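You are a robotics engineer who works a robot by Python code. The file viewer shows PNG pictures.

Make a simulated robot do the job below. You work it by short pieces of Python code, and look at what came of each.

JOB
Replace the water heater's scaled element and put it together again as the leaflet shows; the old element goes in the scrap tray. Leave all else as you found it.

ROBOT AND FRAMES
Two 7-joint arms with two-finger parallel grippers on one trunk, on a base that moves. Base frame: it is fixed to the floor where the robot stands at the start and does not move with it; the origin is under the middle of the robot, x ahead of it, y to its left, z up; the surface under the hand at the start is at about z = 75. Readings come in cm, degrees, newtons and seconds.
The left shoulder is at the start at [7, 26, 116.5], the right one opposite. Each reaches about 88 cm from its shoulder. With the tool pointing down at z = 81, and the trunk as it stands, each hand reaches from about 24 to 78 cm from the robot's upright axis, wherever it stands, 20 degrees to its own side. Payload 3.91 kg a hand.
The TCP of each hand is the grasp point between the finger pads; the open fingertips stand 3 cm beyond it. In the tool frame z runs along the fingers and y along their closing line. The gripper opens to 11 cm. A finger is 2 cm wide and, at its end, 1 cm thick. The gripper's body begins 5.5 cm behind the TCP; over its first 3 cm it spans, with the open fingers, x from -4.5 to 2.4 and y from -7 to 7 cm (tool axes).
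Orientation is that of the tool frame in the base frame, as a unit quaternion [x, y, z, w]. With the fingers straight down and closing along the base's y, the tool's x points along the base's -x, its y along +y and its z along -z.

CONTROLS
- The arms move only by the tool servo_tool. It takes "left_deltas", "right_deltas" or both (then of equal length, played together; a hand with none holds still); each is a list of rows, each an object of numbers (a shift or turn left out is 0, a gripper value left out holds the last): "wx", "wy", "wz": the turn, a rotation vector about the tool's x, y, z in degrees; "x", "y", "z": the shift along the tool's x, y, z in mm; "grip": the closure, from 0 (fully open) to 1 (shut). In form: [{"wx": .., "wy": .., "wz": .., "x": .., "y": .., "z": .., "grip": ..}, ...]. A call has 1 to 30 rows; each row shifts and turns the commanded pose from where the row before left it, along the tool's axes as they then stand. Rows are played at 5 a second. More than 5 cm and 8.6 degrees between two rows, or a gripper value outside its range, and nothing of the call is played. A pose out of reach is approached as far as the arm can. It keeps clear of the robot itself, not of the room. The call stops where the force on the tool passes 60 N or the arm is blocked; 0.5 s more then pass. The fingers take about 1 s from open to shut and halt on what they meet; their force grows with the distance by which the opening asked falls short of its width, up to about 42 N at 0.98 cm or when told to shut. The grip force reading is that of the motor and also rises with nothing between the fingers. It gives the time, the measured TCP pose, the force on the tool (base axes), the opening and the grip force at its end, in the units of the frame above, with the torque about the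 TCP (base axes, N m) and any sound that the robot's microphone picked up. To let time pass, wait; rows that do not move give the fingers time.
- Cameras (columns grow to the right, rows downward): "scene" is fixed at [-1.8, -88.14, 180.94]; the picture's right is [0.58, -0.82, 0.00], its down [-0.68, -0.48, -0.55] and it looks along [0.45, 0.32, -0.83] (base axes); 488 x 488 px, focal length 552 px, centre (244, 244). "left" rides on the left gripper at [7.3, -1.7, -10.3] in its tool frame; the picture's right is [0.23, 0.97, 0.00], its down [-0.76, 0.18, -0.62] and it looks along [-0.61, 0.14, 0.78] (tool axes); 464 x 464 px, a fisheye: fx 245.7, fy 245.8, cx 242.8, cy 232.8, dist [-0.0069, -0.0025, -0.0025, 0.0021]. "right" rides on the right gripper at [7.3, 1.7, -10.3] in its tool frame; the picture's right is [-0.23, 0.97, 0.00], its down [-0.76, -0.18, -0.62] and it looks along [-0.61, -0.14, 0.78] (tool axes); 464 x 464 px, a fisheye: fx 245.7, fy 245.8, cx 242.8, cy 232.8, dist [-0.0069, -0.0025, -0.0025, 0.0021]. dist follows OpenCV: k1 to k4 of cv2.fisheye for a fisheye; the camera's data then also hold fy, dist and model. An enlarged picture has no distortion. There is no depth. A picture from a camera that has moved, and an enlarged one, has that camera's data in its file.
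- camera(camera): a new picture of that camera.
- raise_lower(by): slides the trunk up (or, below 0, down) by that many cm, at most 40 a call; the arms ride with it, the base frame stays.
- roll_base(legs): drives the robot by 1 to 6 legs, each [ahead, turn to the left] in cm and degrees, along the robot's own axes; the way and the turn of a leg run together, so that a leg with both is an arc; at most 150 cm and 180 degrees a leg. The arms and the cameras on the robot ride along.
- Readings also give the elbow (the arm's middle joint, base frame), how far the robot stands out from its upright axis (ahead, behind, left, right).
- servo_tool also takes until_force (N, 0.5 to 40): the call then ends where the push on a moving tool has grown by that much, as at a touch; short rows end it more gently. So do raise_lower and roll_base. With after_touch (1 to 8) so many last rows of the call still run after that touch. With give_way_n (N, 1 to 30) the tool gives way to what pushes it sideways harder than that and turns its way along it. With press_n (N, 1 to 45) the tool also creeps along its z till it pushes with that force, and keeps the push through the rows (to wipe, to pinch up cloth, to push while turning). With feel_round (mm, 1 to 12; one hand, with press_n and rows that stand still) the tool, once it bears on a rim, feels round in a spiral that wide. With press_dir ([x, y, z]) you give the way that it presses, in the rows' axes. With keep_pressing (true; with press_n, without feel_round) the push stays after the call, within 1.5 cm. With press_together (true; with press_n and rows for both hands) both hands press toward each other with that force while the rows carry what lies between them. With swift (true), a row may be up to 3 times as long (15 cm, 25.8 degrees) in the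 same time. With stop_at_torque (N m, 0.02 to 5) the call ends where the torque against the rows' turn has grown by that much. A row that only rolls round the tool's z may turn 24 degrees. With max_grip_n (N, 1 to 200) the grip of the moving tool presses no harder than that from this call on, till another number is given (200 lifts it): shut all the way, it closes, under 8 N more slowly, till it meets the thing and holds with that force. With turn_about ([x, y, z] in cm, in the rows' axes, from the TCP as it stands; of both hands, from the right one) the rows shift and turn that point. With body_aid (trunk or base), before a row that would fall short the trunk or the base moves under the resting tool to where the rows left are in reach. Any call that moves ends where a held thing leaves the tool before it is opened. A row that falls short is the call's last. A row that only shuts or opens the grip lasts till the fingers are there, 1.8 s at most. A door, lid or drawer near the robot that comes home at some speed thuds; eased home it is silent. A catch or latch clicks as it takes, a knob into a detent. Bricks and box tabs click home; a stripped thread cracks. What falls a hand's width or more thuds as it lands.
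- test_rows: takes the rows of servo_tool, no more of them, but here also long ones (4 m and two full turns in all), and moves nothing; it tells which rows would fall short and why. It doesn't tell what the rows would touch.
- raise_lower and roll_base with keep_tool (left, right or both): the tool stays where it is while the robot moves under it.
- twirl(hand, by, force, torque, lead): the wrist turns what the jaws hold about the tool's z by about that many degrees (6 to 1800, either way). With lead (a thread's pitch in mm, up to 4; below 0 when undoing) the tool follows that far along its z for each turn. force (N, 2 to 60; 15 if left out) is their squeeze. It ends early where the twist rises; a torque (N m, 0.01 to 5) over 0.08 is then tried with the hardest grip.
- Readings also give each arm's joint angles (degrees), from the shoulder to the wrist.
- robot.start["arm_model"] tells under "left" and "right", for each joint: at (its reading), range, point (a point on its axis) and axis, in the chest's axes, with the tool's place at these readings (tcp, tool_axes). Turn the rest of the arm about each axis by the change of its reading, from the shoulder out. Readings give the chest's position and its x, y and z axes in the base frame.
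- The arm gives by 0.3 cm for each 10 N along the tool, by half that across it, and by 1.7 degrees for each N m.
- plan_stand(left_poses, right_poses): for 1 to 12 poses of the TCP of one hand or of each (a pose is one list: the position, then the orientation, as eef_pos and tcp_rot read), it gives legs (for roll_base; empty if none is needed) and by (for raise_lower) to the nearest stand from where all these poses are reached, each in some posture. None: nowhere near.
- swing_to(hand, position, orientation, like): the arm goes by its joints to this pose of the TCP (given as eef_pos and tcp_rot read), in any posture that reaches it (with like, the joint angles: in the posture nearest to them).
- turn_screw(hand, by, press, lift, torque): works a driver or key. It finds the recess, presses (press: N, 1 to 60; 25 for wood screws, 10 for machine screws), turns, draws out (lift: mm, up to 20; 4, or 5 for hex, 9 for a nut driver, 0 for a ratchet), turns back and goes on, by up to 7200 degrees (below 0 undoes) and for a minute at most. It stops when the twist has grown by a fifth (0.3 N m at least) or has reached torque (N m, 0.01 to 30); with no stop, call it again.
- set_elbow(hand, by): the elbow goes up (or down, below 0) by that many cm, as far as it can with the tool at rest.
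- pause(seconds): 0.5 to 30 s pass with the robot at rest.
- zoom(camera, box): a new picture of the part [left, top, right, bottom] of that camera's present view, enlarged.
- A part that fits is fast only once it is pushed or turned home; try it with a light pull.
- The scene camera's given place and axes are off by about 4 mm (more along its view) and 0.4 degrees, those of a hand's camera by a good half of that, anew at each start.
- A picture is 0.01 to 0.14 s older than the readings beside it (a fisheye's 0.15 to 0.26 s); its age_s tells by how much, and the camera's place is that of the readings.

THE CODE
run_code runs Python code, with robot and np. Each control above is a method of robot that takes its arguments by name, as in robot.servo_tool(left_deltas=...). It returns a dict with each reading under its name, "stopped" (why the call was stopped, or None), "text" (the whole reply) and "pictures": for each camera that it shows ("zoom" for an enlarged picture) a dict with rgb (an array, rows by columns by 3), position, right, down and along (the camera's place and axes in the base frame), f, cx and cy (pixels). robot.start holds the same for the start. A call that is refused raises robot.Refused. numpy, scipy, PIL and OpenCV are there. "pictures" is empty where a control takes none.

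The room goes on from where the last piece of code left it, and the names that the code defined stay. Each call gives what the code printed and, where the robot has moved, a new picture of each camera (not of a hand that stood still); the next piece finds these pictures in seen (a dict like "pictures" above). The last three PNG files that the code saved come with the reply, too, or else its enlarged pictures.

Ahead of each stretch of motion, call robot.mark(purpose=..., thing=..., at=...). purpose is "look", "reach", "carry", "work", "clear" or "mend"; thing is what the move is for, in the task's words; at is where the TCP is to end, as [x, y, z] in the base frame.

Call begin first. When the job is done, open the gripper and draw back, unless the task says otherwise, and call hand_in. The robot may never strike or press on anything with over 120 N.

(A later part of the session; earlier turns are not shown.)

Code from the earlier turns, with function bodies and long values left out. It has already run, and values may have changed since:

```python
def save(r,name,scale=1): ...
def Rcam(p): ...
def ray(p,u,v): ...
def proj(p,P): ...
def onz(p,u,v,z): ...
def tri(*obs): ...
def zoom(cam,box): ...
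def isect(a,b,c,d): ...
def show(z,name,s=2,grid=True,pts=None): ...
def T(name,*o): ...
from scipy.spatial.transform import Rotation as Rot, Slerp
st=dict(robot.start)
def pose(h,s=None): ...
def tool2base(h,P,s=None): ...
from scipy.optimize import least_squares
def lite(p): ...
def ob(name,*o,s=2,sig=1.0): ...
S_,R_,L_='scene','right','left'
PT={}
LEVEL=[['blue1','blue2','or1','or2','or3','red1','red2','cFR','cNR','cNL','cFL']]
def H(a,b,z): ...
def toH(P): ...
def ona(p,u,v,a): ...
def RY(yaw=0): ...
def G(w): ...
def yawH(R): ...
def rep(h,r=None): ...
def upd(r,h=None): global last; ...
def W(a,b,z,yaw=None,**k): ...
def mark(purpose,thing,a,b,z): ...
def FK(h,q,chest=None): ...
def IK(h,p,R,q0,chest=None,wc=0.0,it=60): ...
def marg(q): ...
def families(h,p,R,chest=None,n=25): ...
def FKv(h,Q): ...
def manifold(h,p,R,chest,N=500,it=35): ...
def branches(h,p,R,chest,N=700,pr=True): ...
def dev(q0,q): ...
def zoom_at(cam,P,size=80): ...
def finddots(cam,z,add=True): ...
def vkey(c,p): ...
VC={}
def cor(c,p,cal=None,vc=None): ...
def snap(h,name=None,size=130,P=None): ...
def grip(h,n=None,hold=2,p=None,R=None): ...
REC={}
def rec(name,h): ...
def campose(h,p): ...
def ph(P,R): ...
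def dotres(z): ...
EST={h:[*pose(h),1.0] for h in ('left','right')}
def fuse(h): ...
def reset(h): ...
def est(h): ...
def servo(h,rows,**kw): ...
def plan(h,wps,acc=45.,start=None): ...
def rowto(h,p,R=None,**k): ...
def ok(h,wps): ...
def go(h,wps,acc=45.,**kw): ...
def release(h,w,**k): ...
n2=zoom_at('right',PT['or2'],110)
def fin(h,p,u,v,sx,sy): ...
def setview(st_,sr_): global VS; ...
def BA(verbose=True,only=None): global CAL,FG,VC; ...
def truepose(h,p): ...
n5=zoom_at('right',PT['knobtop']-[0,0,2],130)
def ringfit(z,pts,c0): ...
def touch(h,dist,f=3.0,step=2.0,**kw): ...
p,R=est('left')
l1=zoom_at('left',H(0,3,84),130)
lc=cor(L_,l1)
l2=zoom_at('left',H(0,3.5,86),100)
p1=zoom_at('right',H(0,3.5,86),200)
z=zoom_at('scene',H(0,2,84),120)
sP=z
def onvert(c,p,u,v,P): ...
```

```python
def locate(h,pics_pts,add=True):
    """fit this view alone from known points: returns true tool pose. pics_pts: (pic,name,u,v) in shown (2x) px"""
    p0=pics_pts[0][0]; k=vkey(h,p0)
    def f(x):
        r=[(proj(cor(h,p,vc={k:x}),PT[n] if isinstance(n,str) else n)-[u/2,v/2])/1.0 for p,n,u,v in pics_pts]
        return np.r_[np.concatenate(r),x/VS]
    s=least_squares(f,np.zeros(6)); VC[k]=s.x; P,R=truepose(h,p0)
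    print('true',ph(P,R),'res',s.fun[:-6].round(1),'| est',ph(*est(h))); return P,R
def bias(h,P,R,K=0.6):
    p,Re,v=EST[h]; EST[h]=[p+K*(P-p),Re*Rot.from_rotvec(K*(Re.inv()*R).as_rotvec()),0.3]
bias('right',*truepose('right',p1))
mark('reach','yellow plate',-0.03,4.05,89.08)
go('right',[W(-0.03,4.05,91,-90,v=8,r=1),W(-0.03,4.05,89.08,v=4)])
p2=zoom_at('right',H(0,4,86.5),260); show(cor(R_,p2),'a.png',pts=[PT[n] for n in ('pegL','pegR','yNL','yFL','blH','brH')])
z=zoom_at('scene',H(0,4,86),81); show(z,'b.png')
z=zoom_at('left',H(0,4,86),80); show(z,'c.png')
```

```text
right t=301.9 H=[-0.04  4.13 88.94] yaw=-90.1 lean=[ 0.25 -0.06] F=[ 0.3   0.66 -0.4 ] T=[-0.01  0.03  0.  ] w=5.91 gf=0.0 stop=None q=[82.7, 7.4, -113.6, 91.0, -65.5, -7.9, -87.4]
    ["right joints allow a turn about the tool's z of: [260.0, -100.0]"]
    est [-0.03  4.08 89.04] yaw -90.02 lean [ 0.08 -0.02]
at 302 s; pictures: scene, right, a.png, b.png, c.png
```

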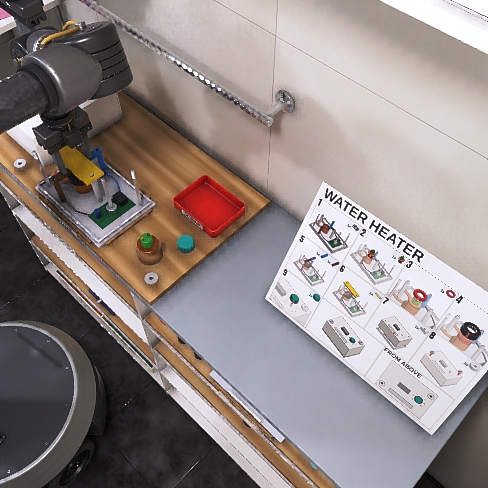

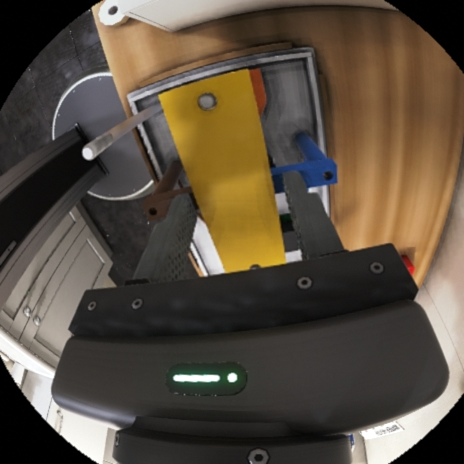

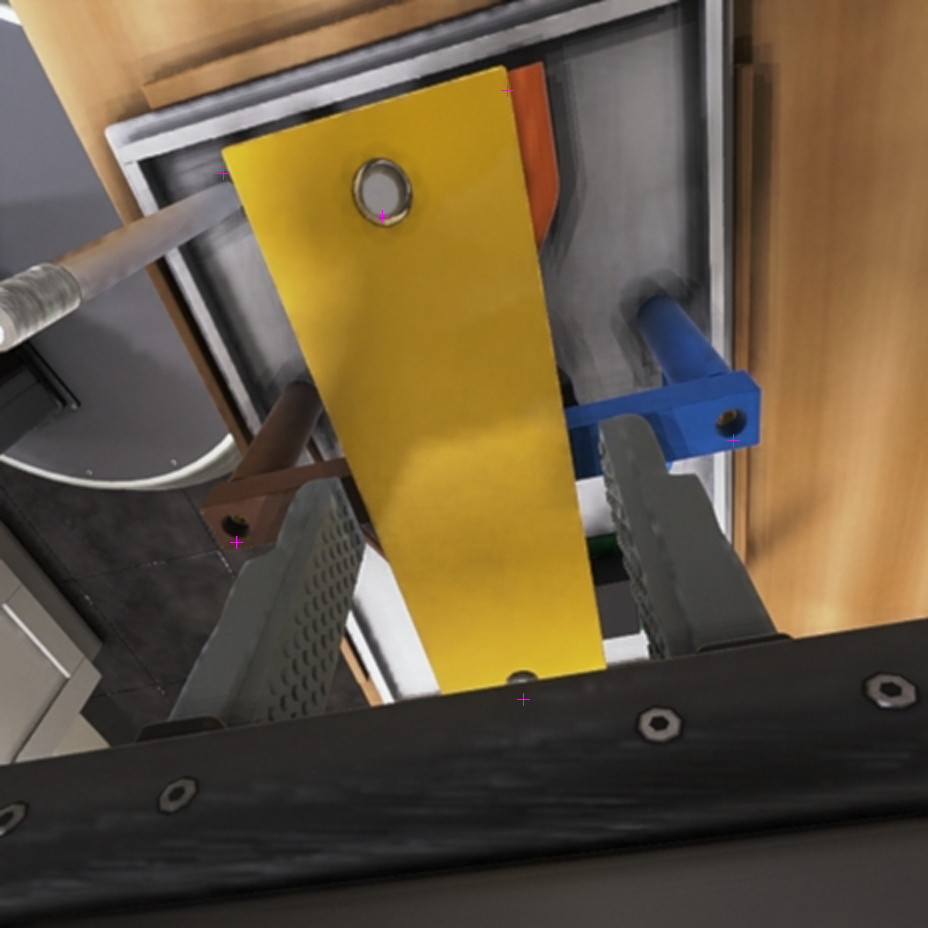

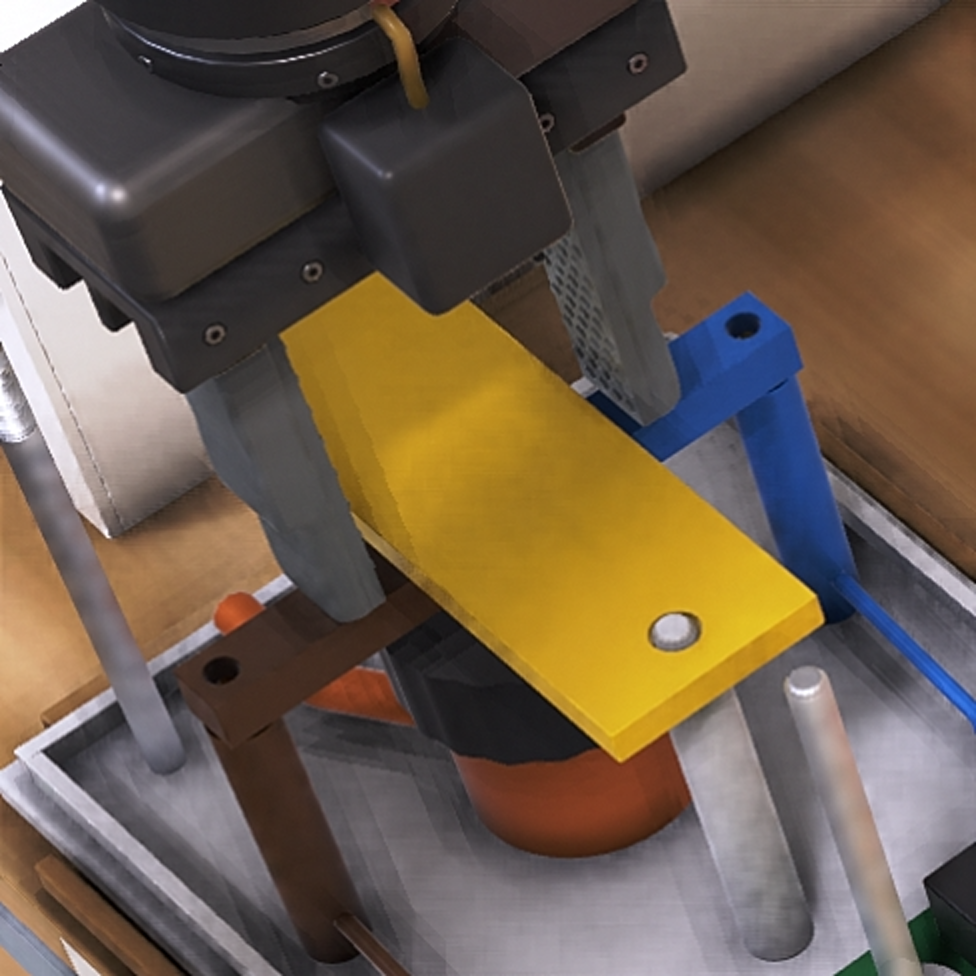

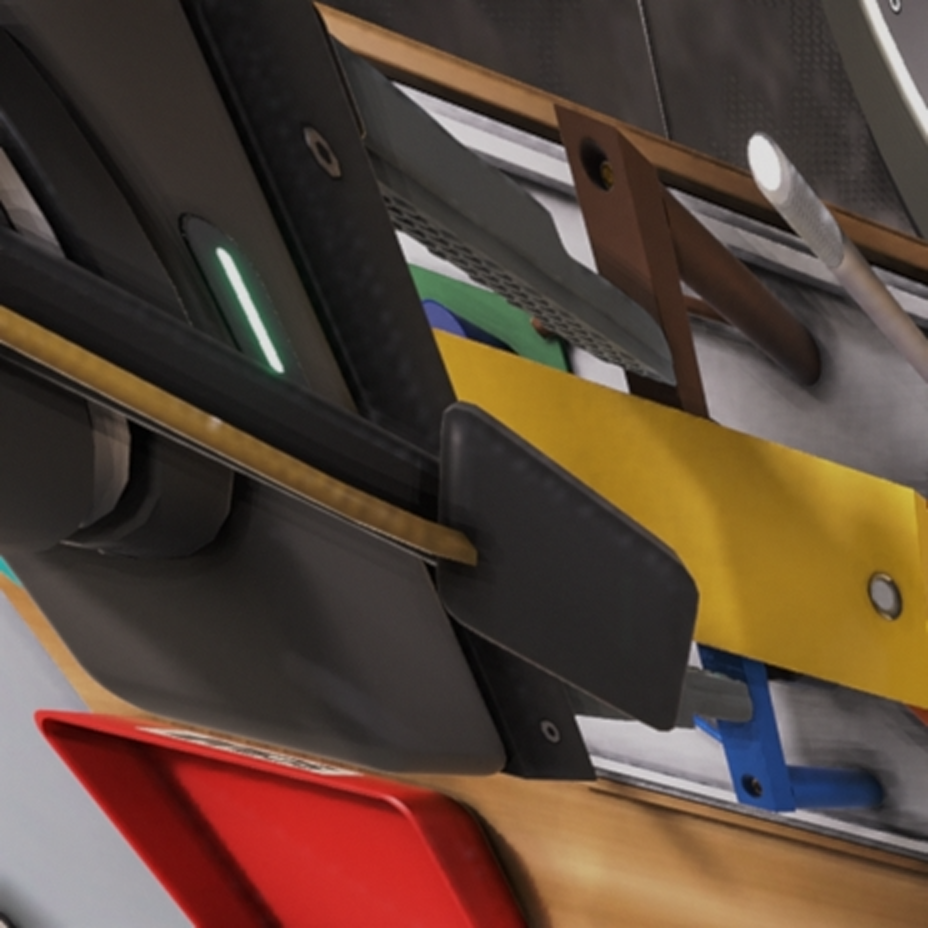

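```python
print('given',ph(*campose('right',p2)),'reading',ph(*pose('right')),p2['f'],p2['age_s'])
x,Rx,_,_=FK('right',st['right_joint angles']); print('fk',ph(x,Rot.from_matrix(Rx)))
P,R=locate('right',[(p2,'pegL',381,193),(p2,'yNL',222,148),(p2,'yFL',504,65),(p2,'blH',731,422),(p2,'brH',235,525)])
p3=zoom_at('right',H(0,4,86.5),260); print('given',ph(*campose('right',p3)))
sv=zoom_at('scene',H(0,4,86),81)
tp=[[x,y*(st['right_gripper_width']/2+.07),2.98] for x in(-1,1) for y in (-1,1)]
show(cor(S_,sv),'b.png',pts=[P+R.apply(t) for t in tp]+[PT['yFR'],PT['blC2']])
lv=zoom_at('left',H(0,4,86),80); show(cor(L_,lv),'c.png',pts=[P+R.apply(t) for t in tp]+[PT['pegL'],PT['brH'],PT['studL']])
show(cor(R_,p3),'a.png',pts=[PT[n] for n in ('pegL','pegR','yNL','yFL','blH','brH')])
```

```text
given [ 0.06  4.28 88.96] yaw -90.17 lean [0.33 0.12] reading [-0.04  4.13 88.94] yaw -90.07 lean [ 0.25 -0.06] 328.3 0.186
fk [ 0.01  4.21 88.99] yaw -90.05 lean [0.25 0.08]
true [ 0.02  3.99 89.16] yaw -90.15 lean [ 0.3  -0.04] res [-0.5  0.2 -0.6  0.8  0.9 -0.1  0.8  0.9 -0.4  0.9] | est [-0.03  4.08 89.04] yaw -90.02 lean [ 0.08 -0.02]
given [ 0.06  4.28 88.96] yaw -90.17 lean [0.33 0.12]
at 302 s; pictures: b.png, c.png, a.png
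```

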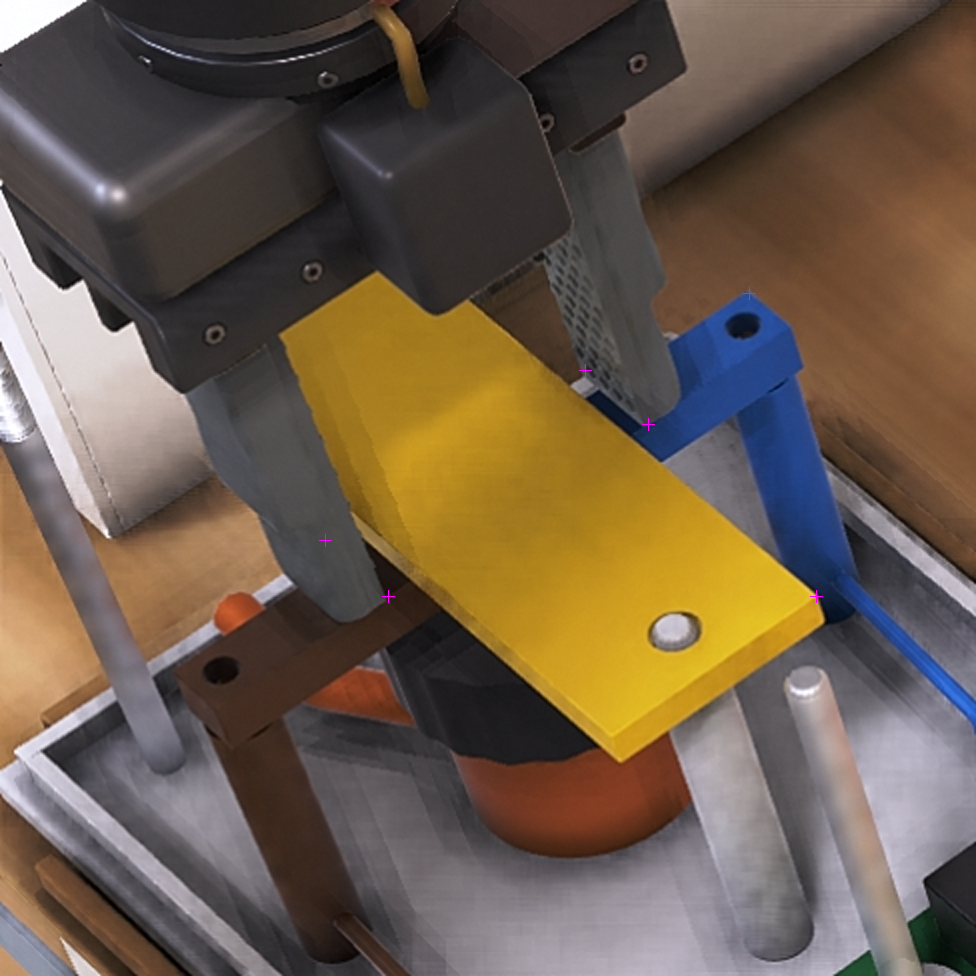

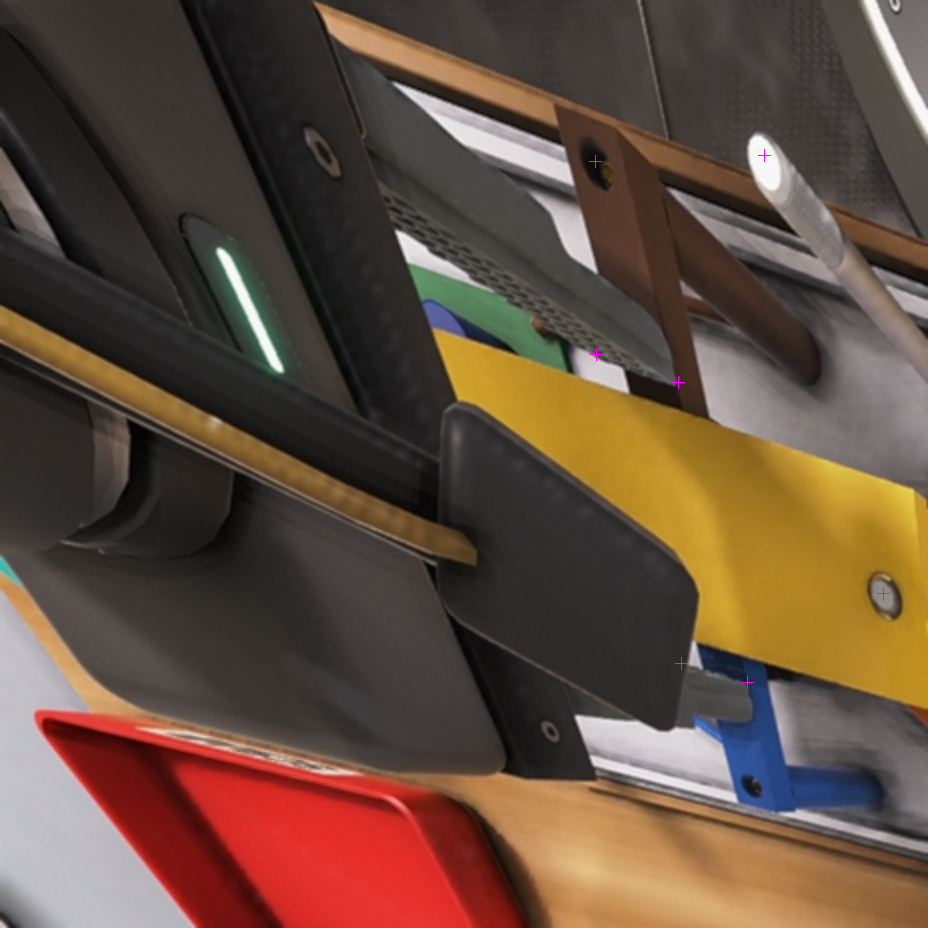

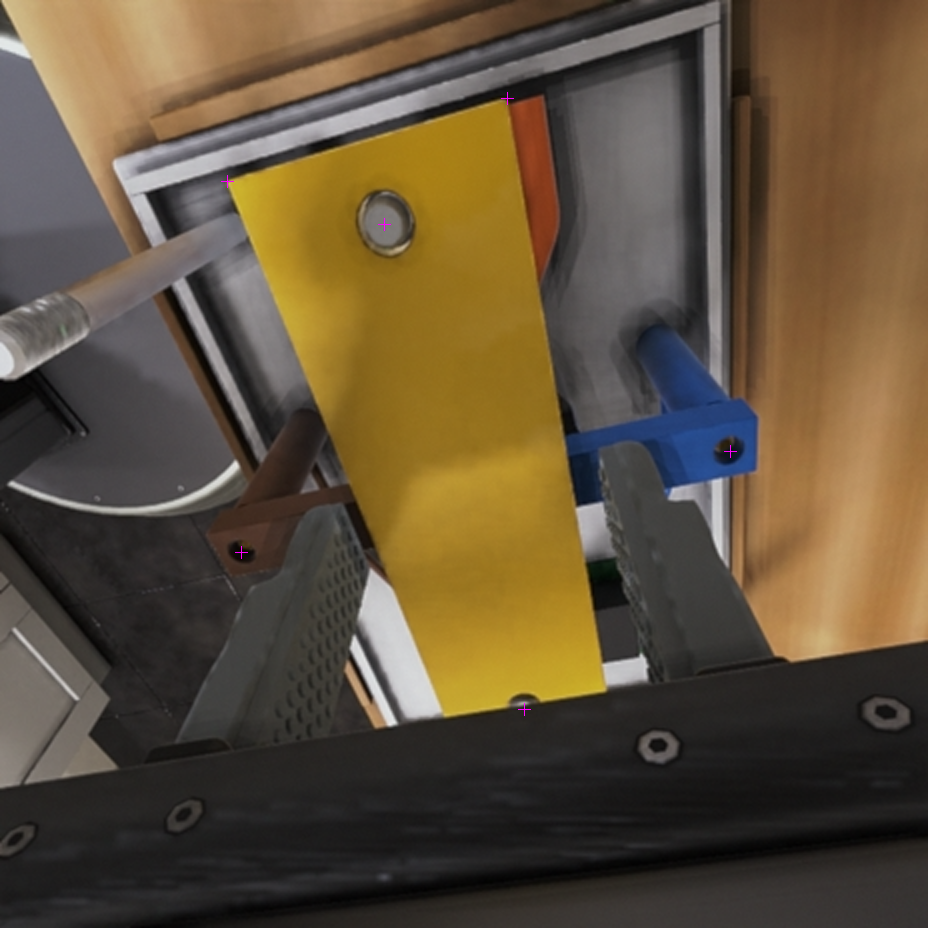

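```python
setview(.1,.12)
bias('right',P,R,0.85)
grip('right',n=200,p=H(-0.03,4.03,89.04))
REC['plate_on']=(*est('right'),st['right_gripper_width'])
pOn=zoom_at('right',H(0,4,86.5),260)
mark('work','yellow plate',-0.03,4.05,92)
p,R=est('right')
go('right',[dict(p=p+[0,0,1.4],v=2,r=0),dict(p=p+[0,0,3],v=5)])
pUp=zoom_at('right',tool2base('right',[0,0,2.5]),260); show(pOn,'a.png'); show(pUp,'b.png')
z=zoom_at('scene',H(0,4,86),81); show(z,'c.png')
```

```text
right t=302.9 H=[-0.04  4.03 88.8 ] yaw=-90.1 lean=[ 0.25 -0.06] F=[ 0.85 -0.27  0.8 ] T=[ 0.05 -0.02 -0.01] w=4.69 gf=41.8 stop=None q=[82.6, 7.4, -113.7, 90.9, -65.5, -8.0, -87.5]
    ["right joints allow a turn about the tool's z of: [260.0, -100.0]"]
    est [-0.03  4.03 88.97] yaw -90.11 lean [ 0.26 -0.05]
right t=304.5 H=[-0.16  4.01 91.83] yaw=-90.1 lean=[ 0.25 -0.06] F=[-0.06  0.39 -0.5 ] T=[ 0.   -0.01 -0.01] w=4.69 gf=42.1 stop=None q=[86.8, 8.1, -113.0, 95.0, -67.0, -5.4, -84.2]
    ["right joints allow a turn about the tool's z of: [260.0, -100.0]"]
    est [-0.07  4.02 91.92] yaw -90.10 lean [ 0.26 -0.05]
at 305 s; pictures: scene, right, a.png, b.png, c.png
```

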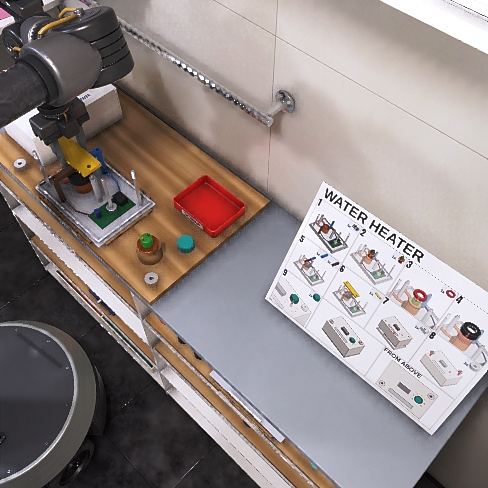

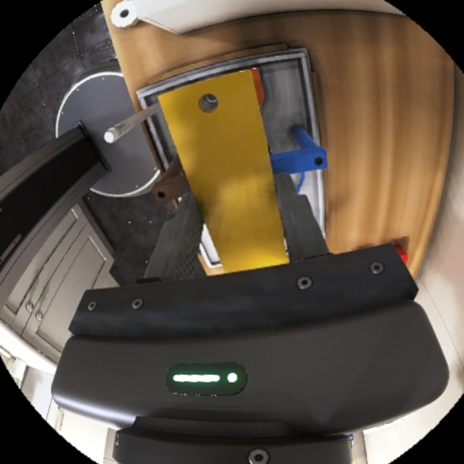

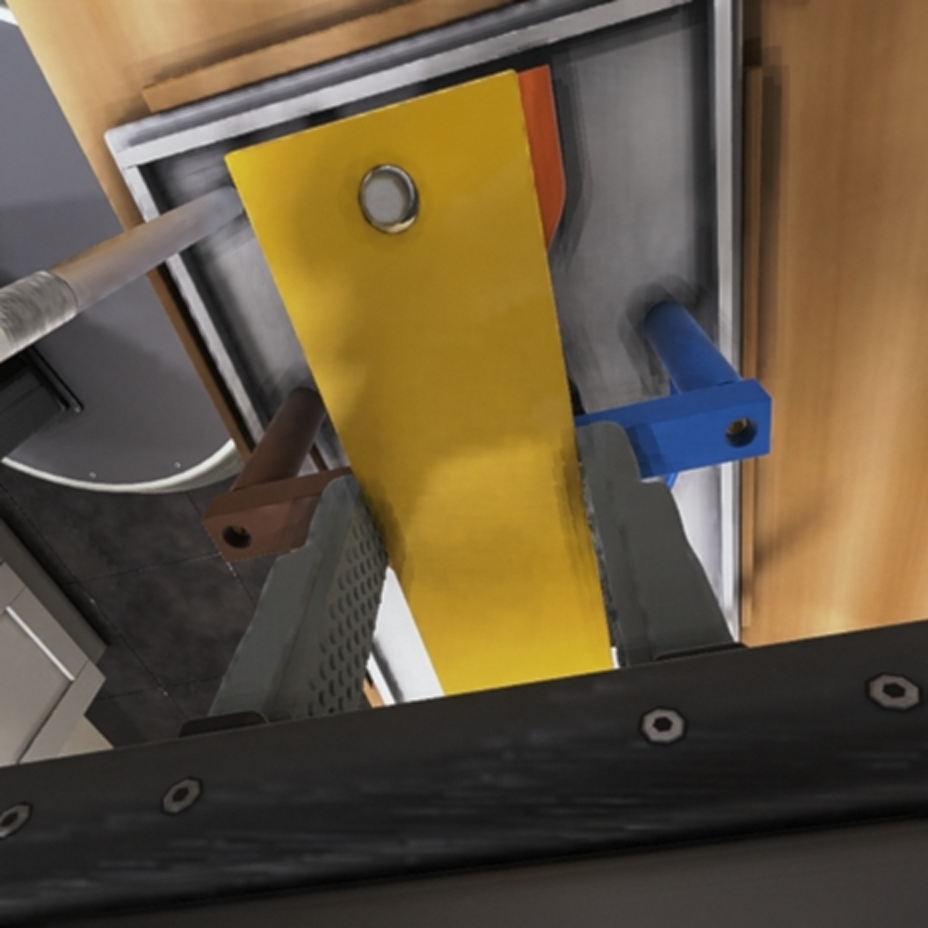

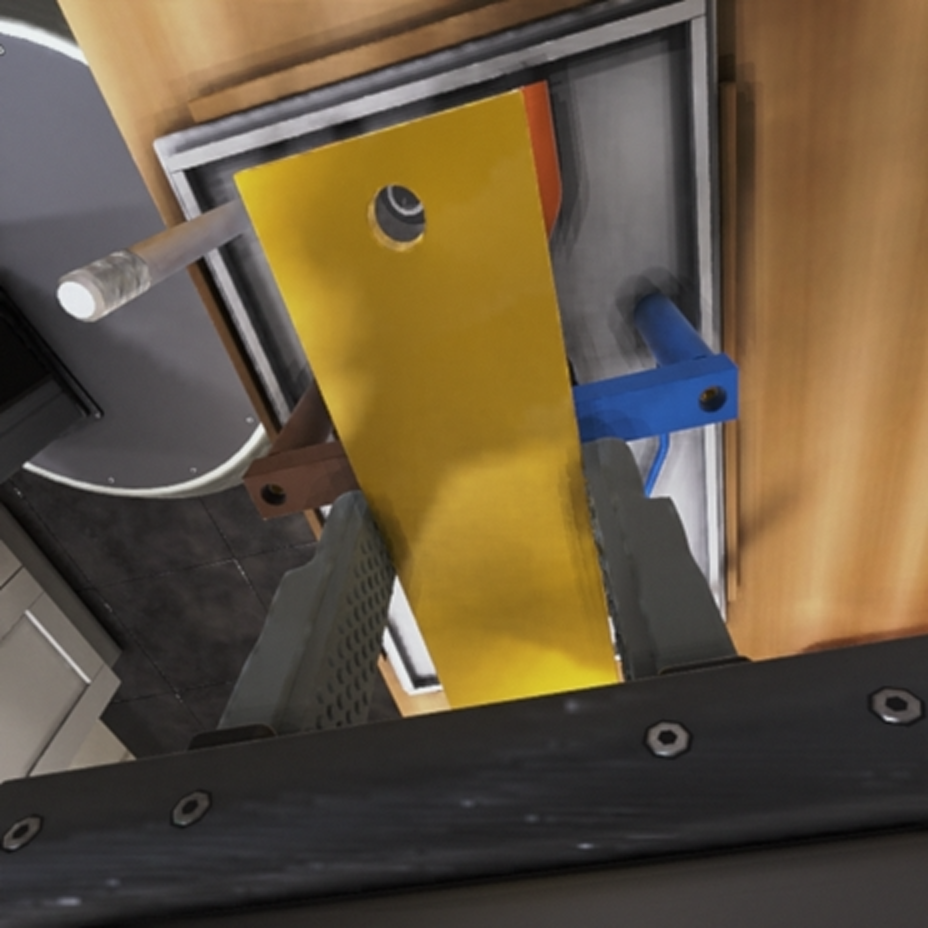

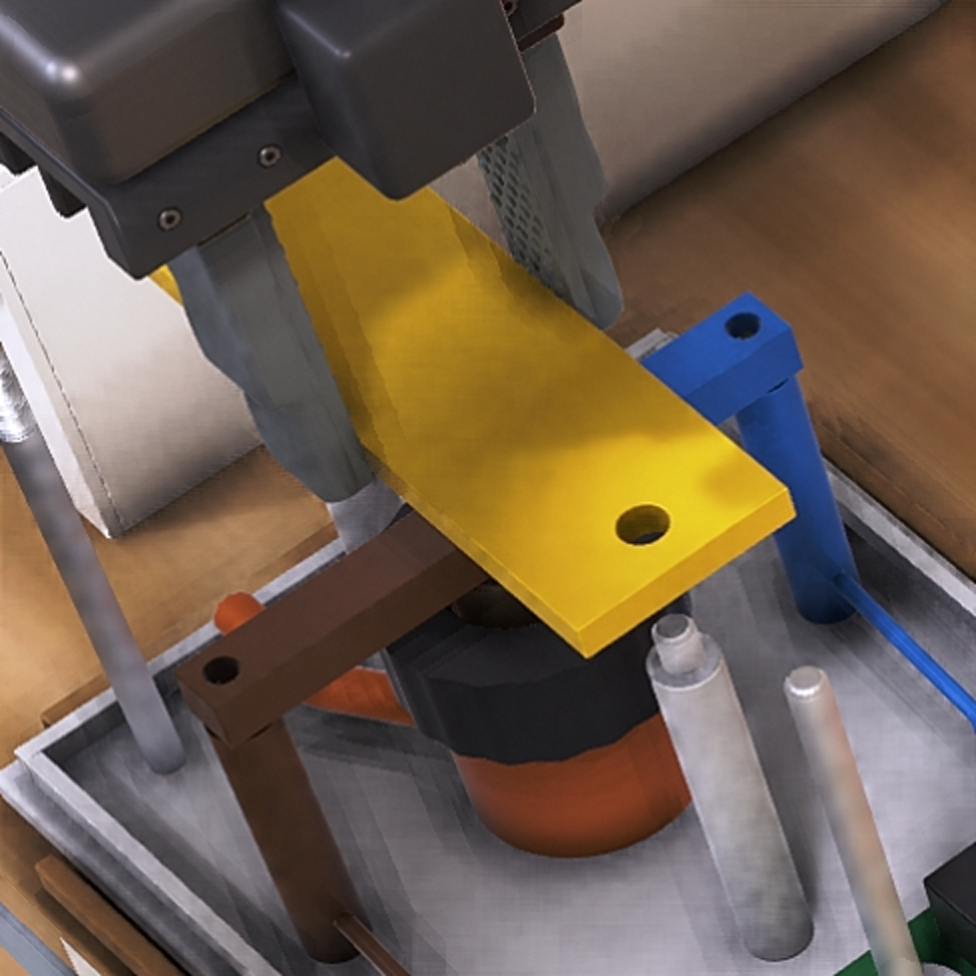

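```python
mark('carry','yellow plate',4,-42,78)
p,R=est('right')
go('right',[dict(p=p+[0,0,3.6],v=12,r=2),W(4,-42,95,-90,r=9),W(4,-42,78.9)])
touch('right',1.8,2.5)
z=snap('right','a.png',260)
sI=zoom_at('scene',H(0,4,85),81); show(sI,'b.png')
lI=zoom_at('left',H(0,4,85.5),80); show(lI,'c.png')
```

```text
right t=308.7 H=[  4.23 -41.88  78.56] yaw=-90.1 lean=[-0.22 -0.26] F=[-0.57  0.41 -1.3 ] T=[0.01 0.   0.01] w=4.69 gf=41.5 stop=None q=[73.3, 55.2, -124.6, 74.6, -41.2, 2.1, -147.3]
    ["right joints allow a turn about the tool's z of: [350.0, -30.0]"]
    est [  4.08 -41.96  78.79] yaw -90.02 lean [-0.07 -0.08]
right t=310.3 H=[  4.3  -42.01  78.  ] yaw=-90.1 lean=[-0.15 -0.17] F=[ 0.7 -0.6  0.2] T=[-0.03  0.01  0.01] w=4.69 gf=41.6 stop=stopped in row 6 (right hand): the force on the tool changed by as much as was asked; the commanded pose now lies on the row's line, as far along as the tool got q=[72.3, 54.7, -124.5, 73.6, -40.3, 2.4, -147.6]
    ["right joints allow a turn about the tool's z of: [350.0, -30.0]", "stopped in row 6 (right hand): the force on the tool changed by as much as was asked; the commanded pose now lies on the row's line, as far along as the tool got"]
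    est [  4.3  -42.01  78.  ] yaw -90.07 lean [-0.15 -0.17]
    est [  4.15 -41.98  78.  ] yaw -90.04 lean [-0.1  -0.11]
at 310 s; pictures: scene, right, a.png, b.png, c.png
```

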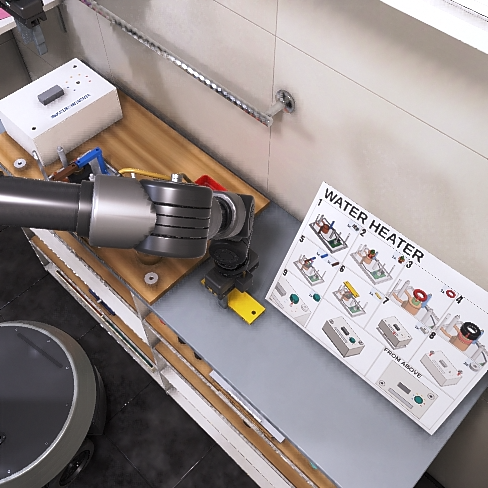

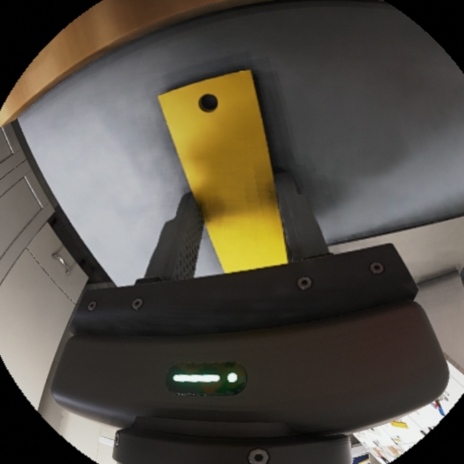

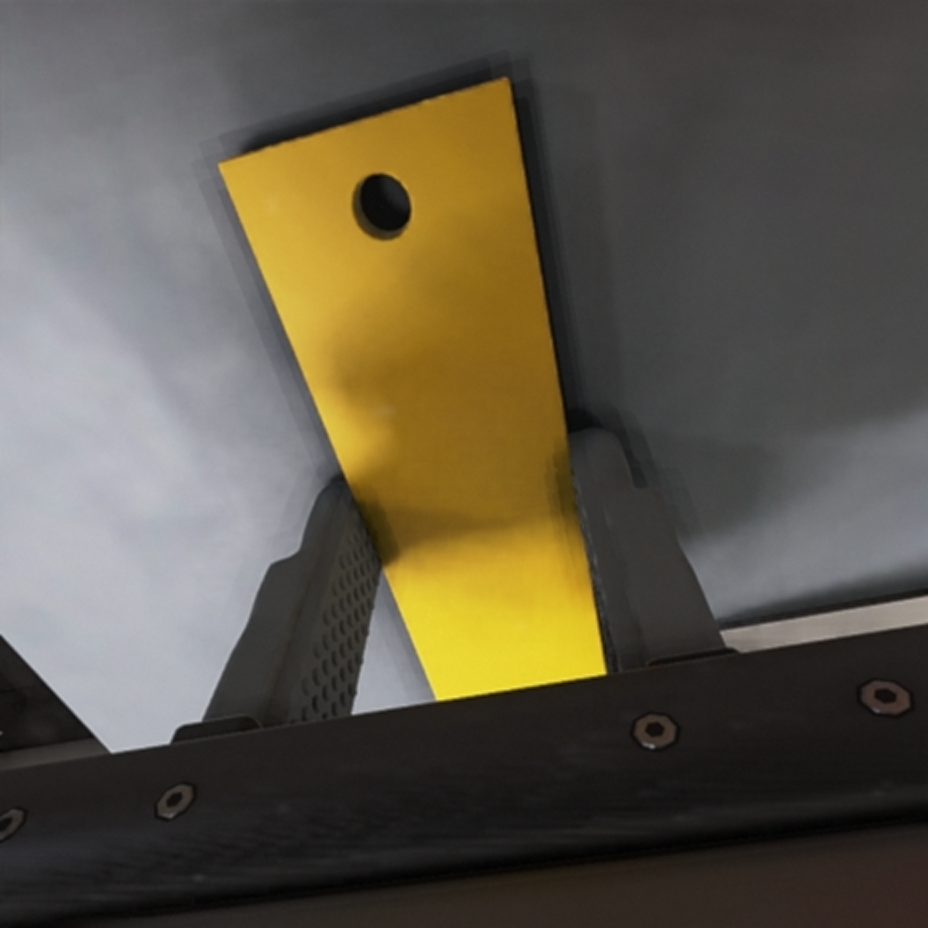

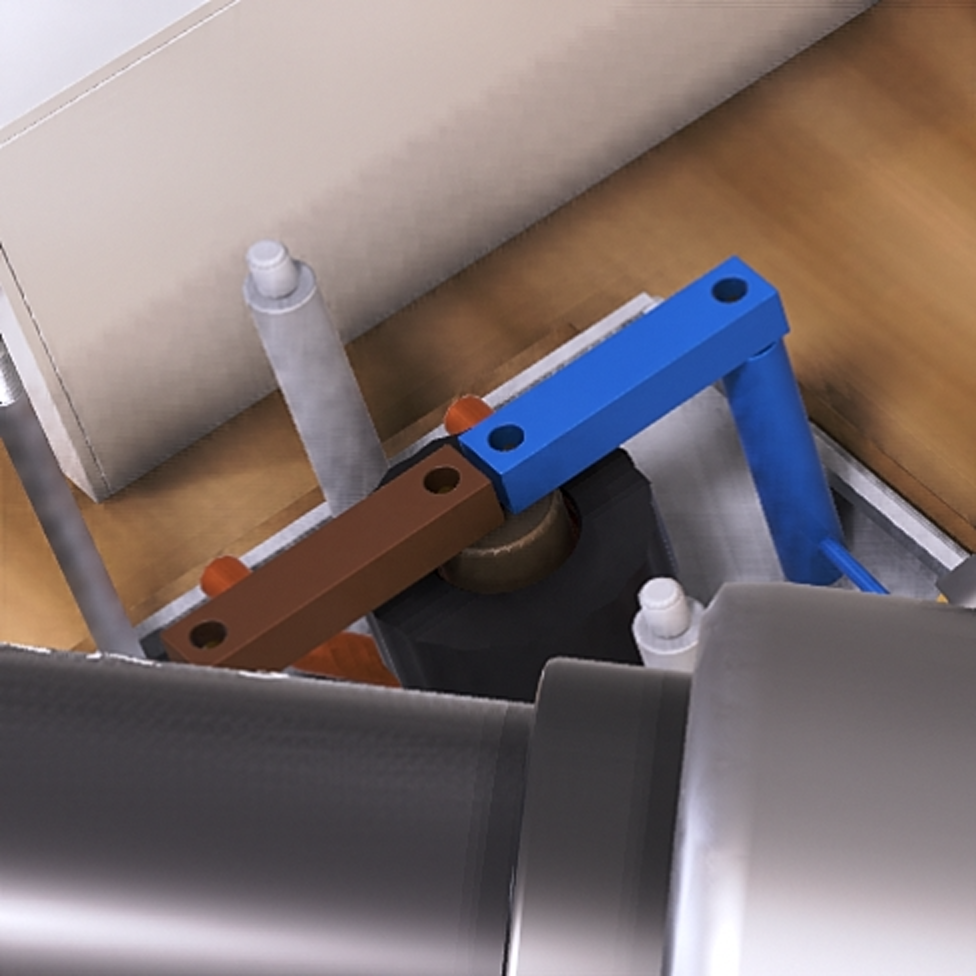

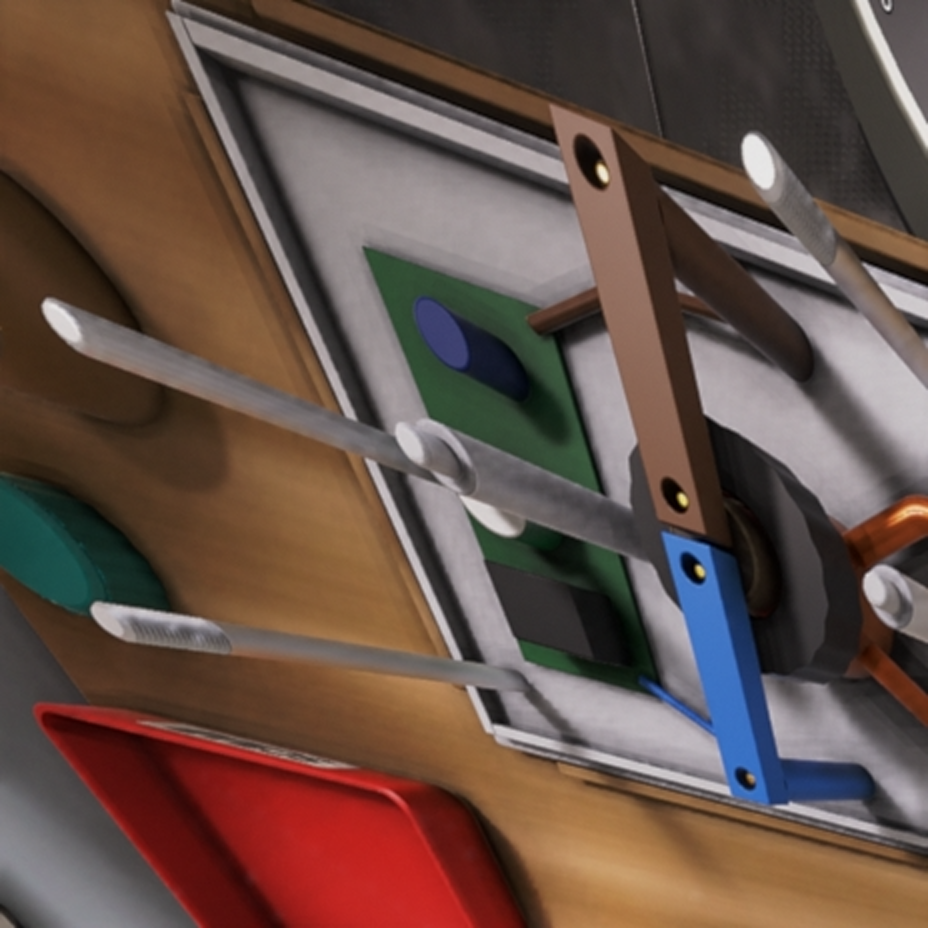

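```python
ob('brI',(S_,sI,441,480),(L_,lI,675,495)); ob('blI',(S_,sI,505,437),(L_,lI,692,569))
ob('brH',(S_,sI,207,635),(L_,lI,591,161)); ob('blH',(S_,sI,729,290),(L_,lI,745,778))
ob('pegL',(S_,sI,265,253),(L_,lI,876,589)); ob('pegR',(S_,sI,660,592),(L_,lI,409,442))
ob('studL',(L_,lI,758,160),sig=1.5); ob('studR',(L_,lI,108,621),sig=1.5); ob('shaft',(L_,lI,60,321),sig=1.5)
REC['plate_off']=(*est('right'),4.69)
mark('clear','yellow plate',4,-42,90)
release('right',6.0)
pOff=snap('right',None,260)
mark('reach','blue link',3.35,4.05,87.75)
go('right',[W(4.1,-42,95,v=20,r=9),W(3.35,4.05,95.5,-180,w=3.2,r=2.5),W(3.35,4.05,91.5,v=10)])
b1=zoom_at('right',H(2,4.05,85.8),220); show(cor(R_,b1),'a.png',pts=[PT[n] for n in ('pegL','pegR','blH','brH')])
```

```text
right t=310.9 H=[  4.32 -42.01  78.  ] yaw=-90.1 lean=[-0.15 -0.17] F=[-0.41 -0.57  1.6 ] T=[ 0.02 -0.04 -0.01] w=5.96 gf=0.0 stop=None q=[72.3, 54.7, -124.5, 73.6, -40.3, 2.3, -147.6]
    ["right joints allow a turn about the tool's z of: [350.0, -30.0]"]
    est [  4.2  -41.99  78.  ] yaw -90.05 lean [-0.11 -0.13]
right t=315.6 H=[ 2.98  4.05 91.74] yaw=-179.8 lean=[-0.01  0.11] F=[ 0.2   0.03 -0.2 ] T=[-0.03  0.02 -0.02] w=3.3 gf=0.1 stop=None q=[86.2, 8.2, -112.1, 87.9, -67.1, -2.9, -1.2]
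    ["right joints allow a turn about the tool's z of: [180.0, -180.0]"]
    est [ 3.23  4.05 91.58] yaw -179.95 lean [-0.    0.03]
at 316 s; pictures: scene, right, a.png
```

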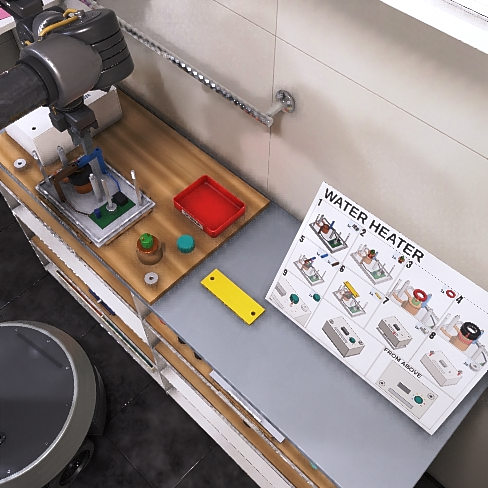

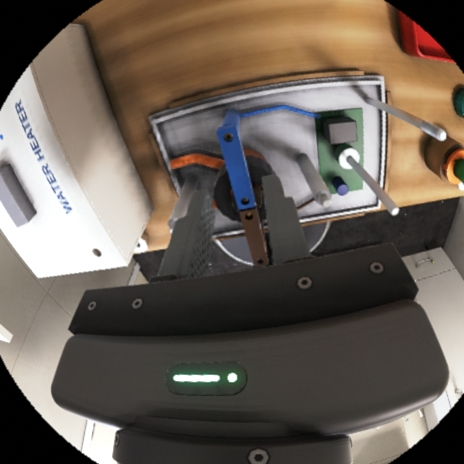

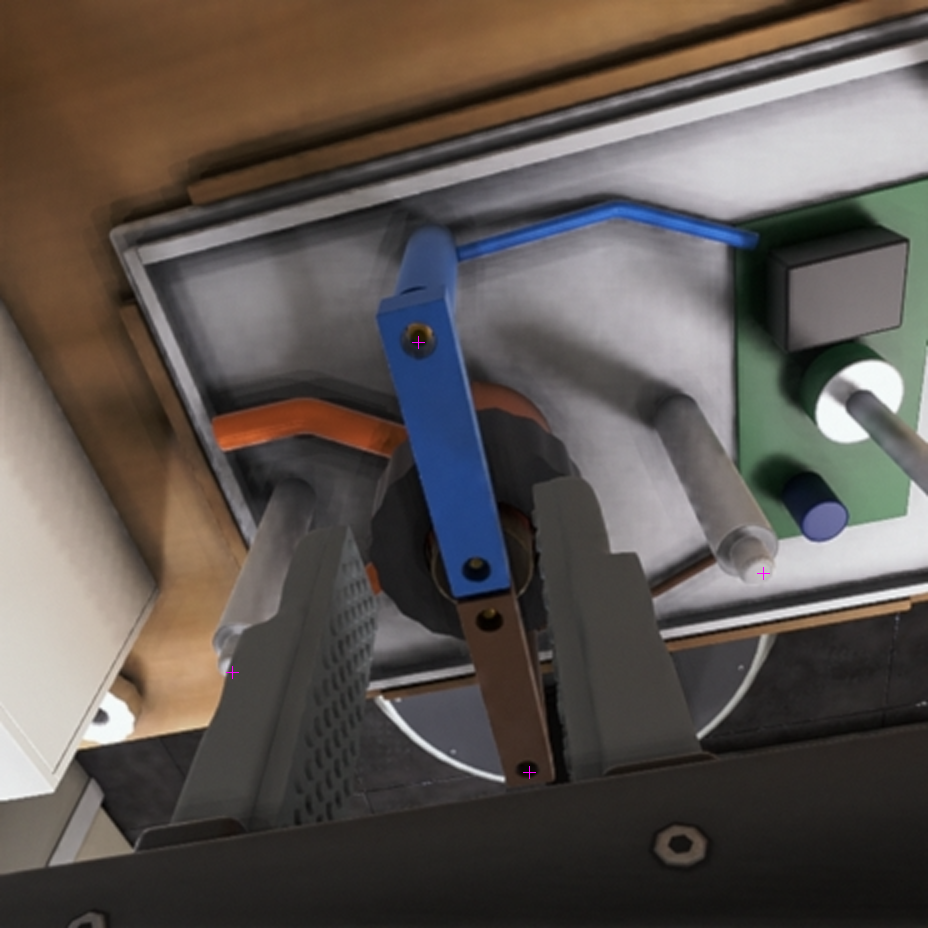

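```python
ob('blH',(R_,b1,419,340)); ob('blI',(R_,b1,476,569)); ob('brI',(R_,b1,489,620)); ob('brH',(R_,b1,527,770)); ob('pegR',(R_,b1,760,571))
ob('blC1',(R_,b1,446,300),sig=1.5); ob('blC2',(R_,b1,378,314),sig=1.5)
LEVEL.append(['blH','blI','brI','brH','blC1','blC2','brC1','brC2'])
BA(only=['pegL','pegR','studL','studR','shaft','brH','blH','brI','blI'])
P,R=truepose('right',b1); print(ph(P,R)); bias('right',P,R,0.85)
cb=toH((PT['blH']+PT['blI'])/2); cr=toH((PT['brH']+PT['brI'])/2); print(cb,cr)
mark('reach','blue link',cb[0],cb[1],87.8)
go('right',[W(cb[0],cb[1],89.5,-180,v=8,r=1),W(cb[0],cb[1],87.8,v=5)])
grip('right',n=200)
REC['blue_on']=(*est('right'),st['right_gripper_width'])
bOn=zoom_at('right',tool2base('right',[0,0,2.2]),220); show(cor(R_,bOn),'a.png',pts=[PT[n] for n in ('pegL','pegR','blH','brH')])
z=zoom_at('scene',H(0,4,85),81); show(z,'b.png')
```

```text
{'scene': array([ 0.34, -0.31,  0.62, -0.35, -0.22, -0.18]), 'right': array([ 0.3 , -0.17, -0.29,  0.08, -0.13,  0.14]), 'left': array([-0.23, -0.13,  0.24,  0.05, -0.18, -0.02])} [-0.01  0.    0.07 -0.02] rms 0.46 view max [0.18 0.13 0.17 0.06 0.09 0.15]
blH [ 6.02  4.05 85.81] +- [0.04 0.04 0.11] [0.9 0.4 1.2 0.4 0.4 0.3]
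blI [ 0.7   4.06 85.81] +- [0.04 0.04 0.11] [0.3 0.4 0.2]
brH [-6.15  4.04 85.8 ] +- [0.04 0.04 0.11] [0.4 0.2 0.5 0.4 0.2 0.5]
brI [-0.81  4.06 85.8 ] +- [0.04 0.04 0.11] [0.1 0.3 0.3]
pegL [-0.06 10.22 86.95] +- [0.04 0.04 0.11] [0.6 0.3 0.9 0.5 0.3]
pegR [-0.06 -2.15 86.93] +- [0.04 0.04 0.11] [0.1 0.5 0.6 0.5 0.6 0.5]
shaft [-0.12 -6.97 89.28] +- [0.03 0.03 0.11] [0.3 1.1 0.6 0.5 0.4]
studL [-5.9  10.16 89.64] +- [0.04 0.04 0.11] [0.9 0.5 0.9 0.2 0.3 0.1 0.5 0.8 1.3 0.7]
studR [  5.7  -10.16  89.66] +- [0.03 0.03 0.1 ] [1.5 2.  0.6 0.9 1.  0.6 0.2 0.4 0.6 0.5]
fin [ 0.1  0.8 -0.4 -1.5  0.2 -0.1 -0.1 -0.1 -0.2  0.1 -0.2  0.6 -0.2 -0.   0.1  0.1 -0.4  0.3  0.  -0.5 -0.1  0.5  0.1 -0.2  0.  -0.6 -0.1  0.8]
[ 3.    4.06 91.8 ] yaw -179.85 lean [-0.03 -0.1 ]
[ 3.36  4.05 85.81] [-3.48  4.05 85.8 ]
right t=316.8 H=[ 3.35  4.11 87.89] yaw=-179.8 lean=[-0.01  0.11] F=[-0.13  0.18  0.  ] T=[-0.02 -0.01 -0.03] w=3.3 gf=0.0 stop=None q=[82.1, 6.9, -114.1, 82.3, -64.0, -4.5, -5.1]
    ["right joints allow a turn about the tool's z of: [180.0, -180.0]"]
    est [ 3.36  4.07 87.83] yaw -179.95 lean [-0.    0.04]
right t=318.0 H=[ 3.37  4.1  87.86] yaw=-179.8 lean=[-0.02  0.23] F=[-0.3  -0.05  0.8 ] T=[-0.02 -0.   -0.01] w=1.25 gf=42.0 stop=None q=[82.1, 6.9, -114.1, 82.2, -64.0, -4.5, -5.1]
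    ["right joints allow a turn about the tool's z of: [180.0, -180.0]"]
    est [ 3.36  4.08 87.84] yaw -179.92 lean [-0.01  0.1 ]
at 318 s; pictures: scene, right, a.png, b.png
```

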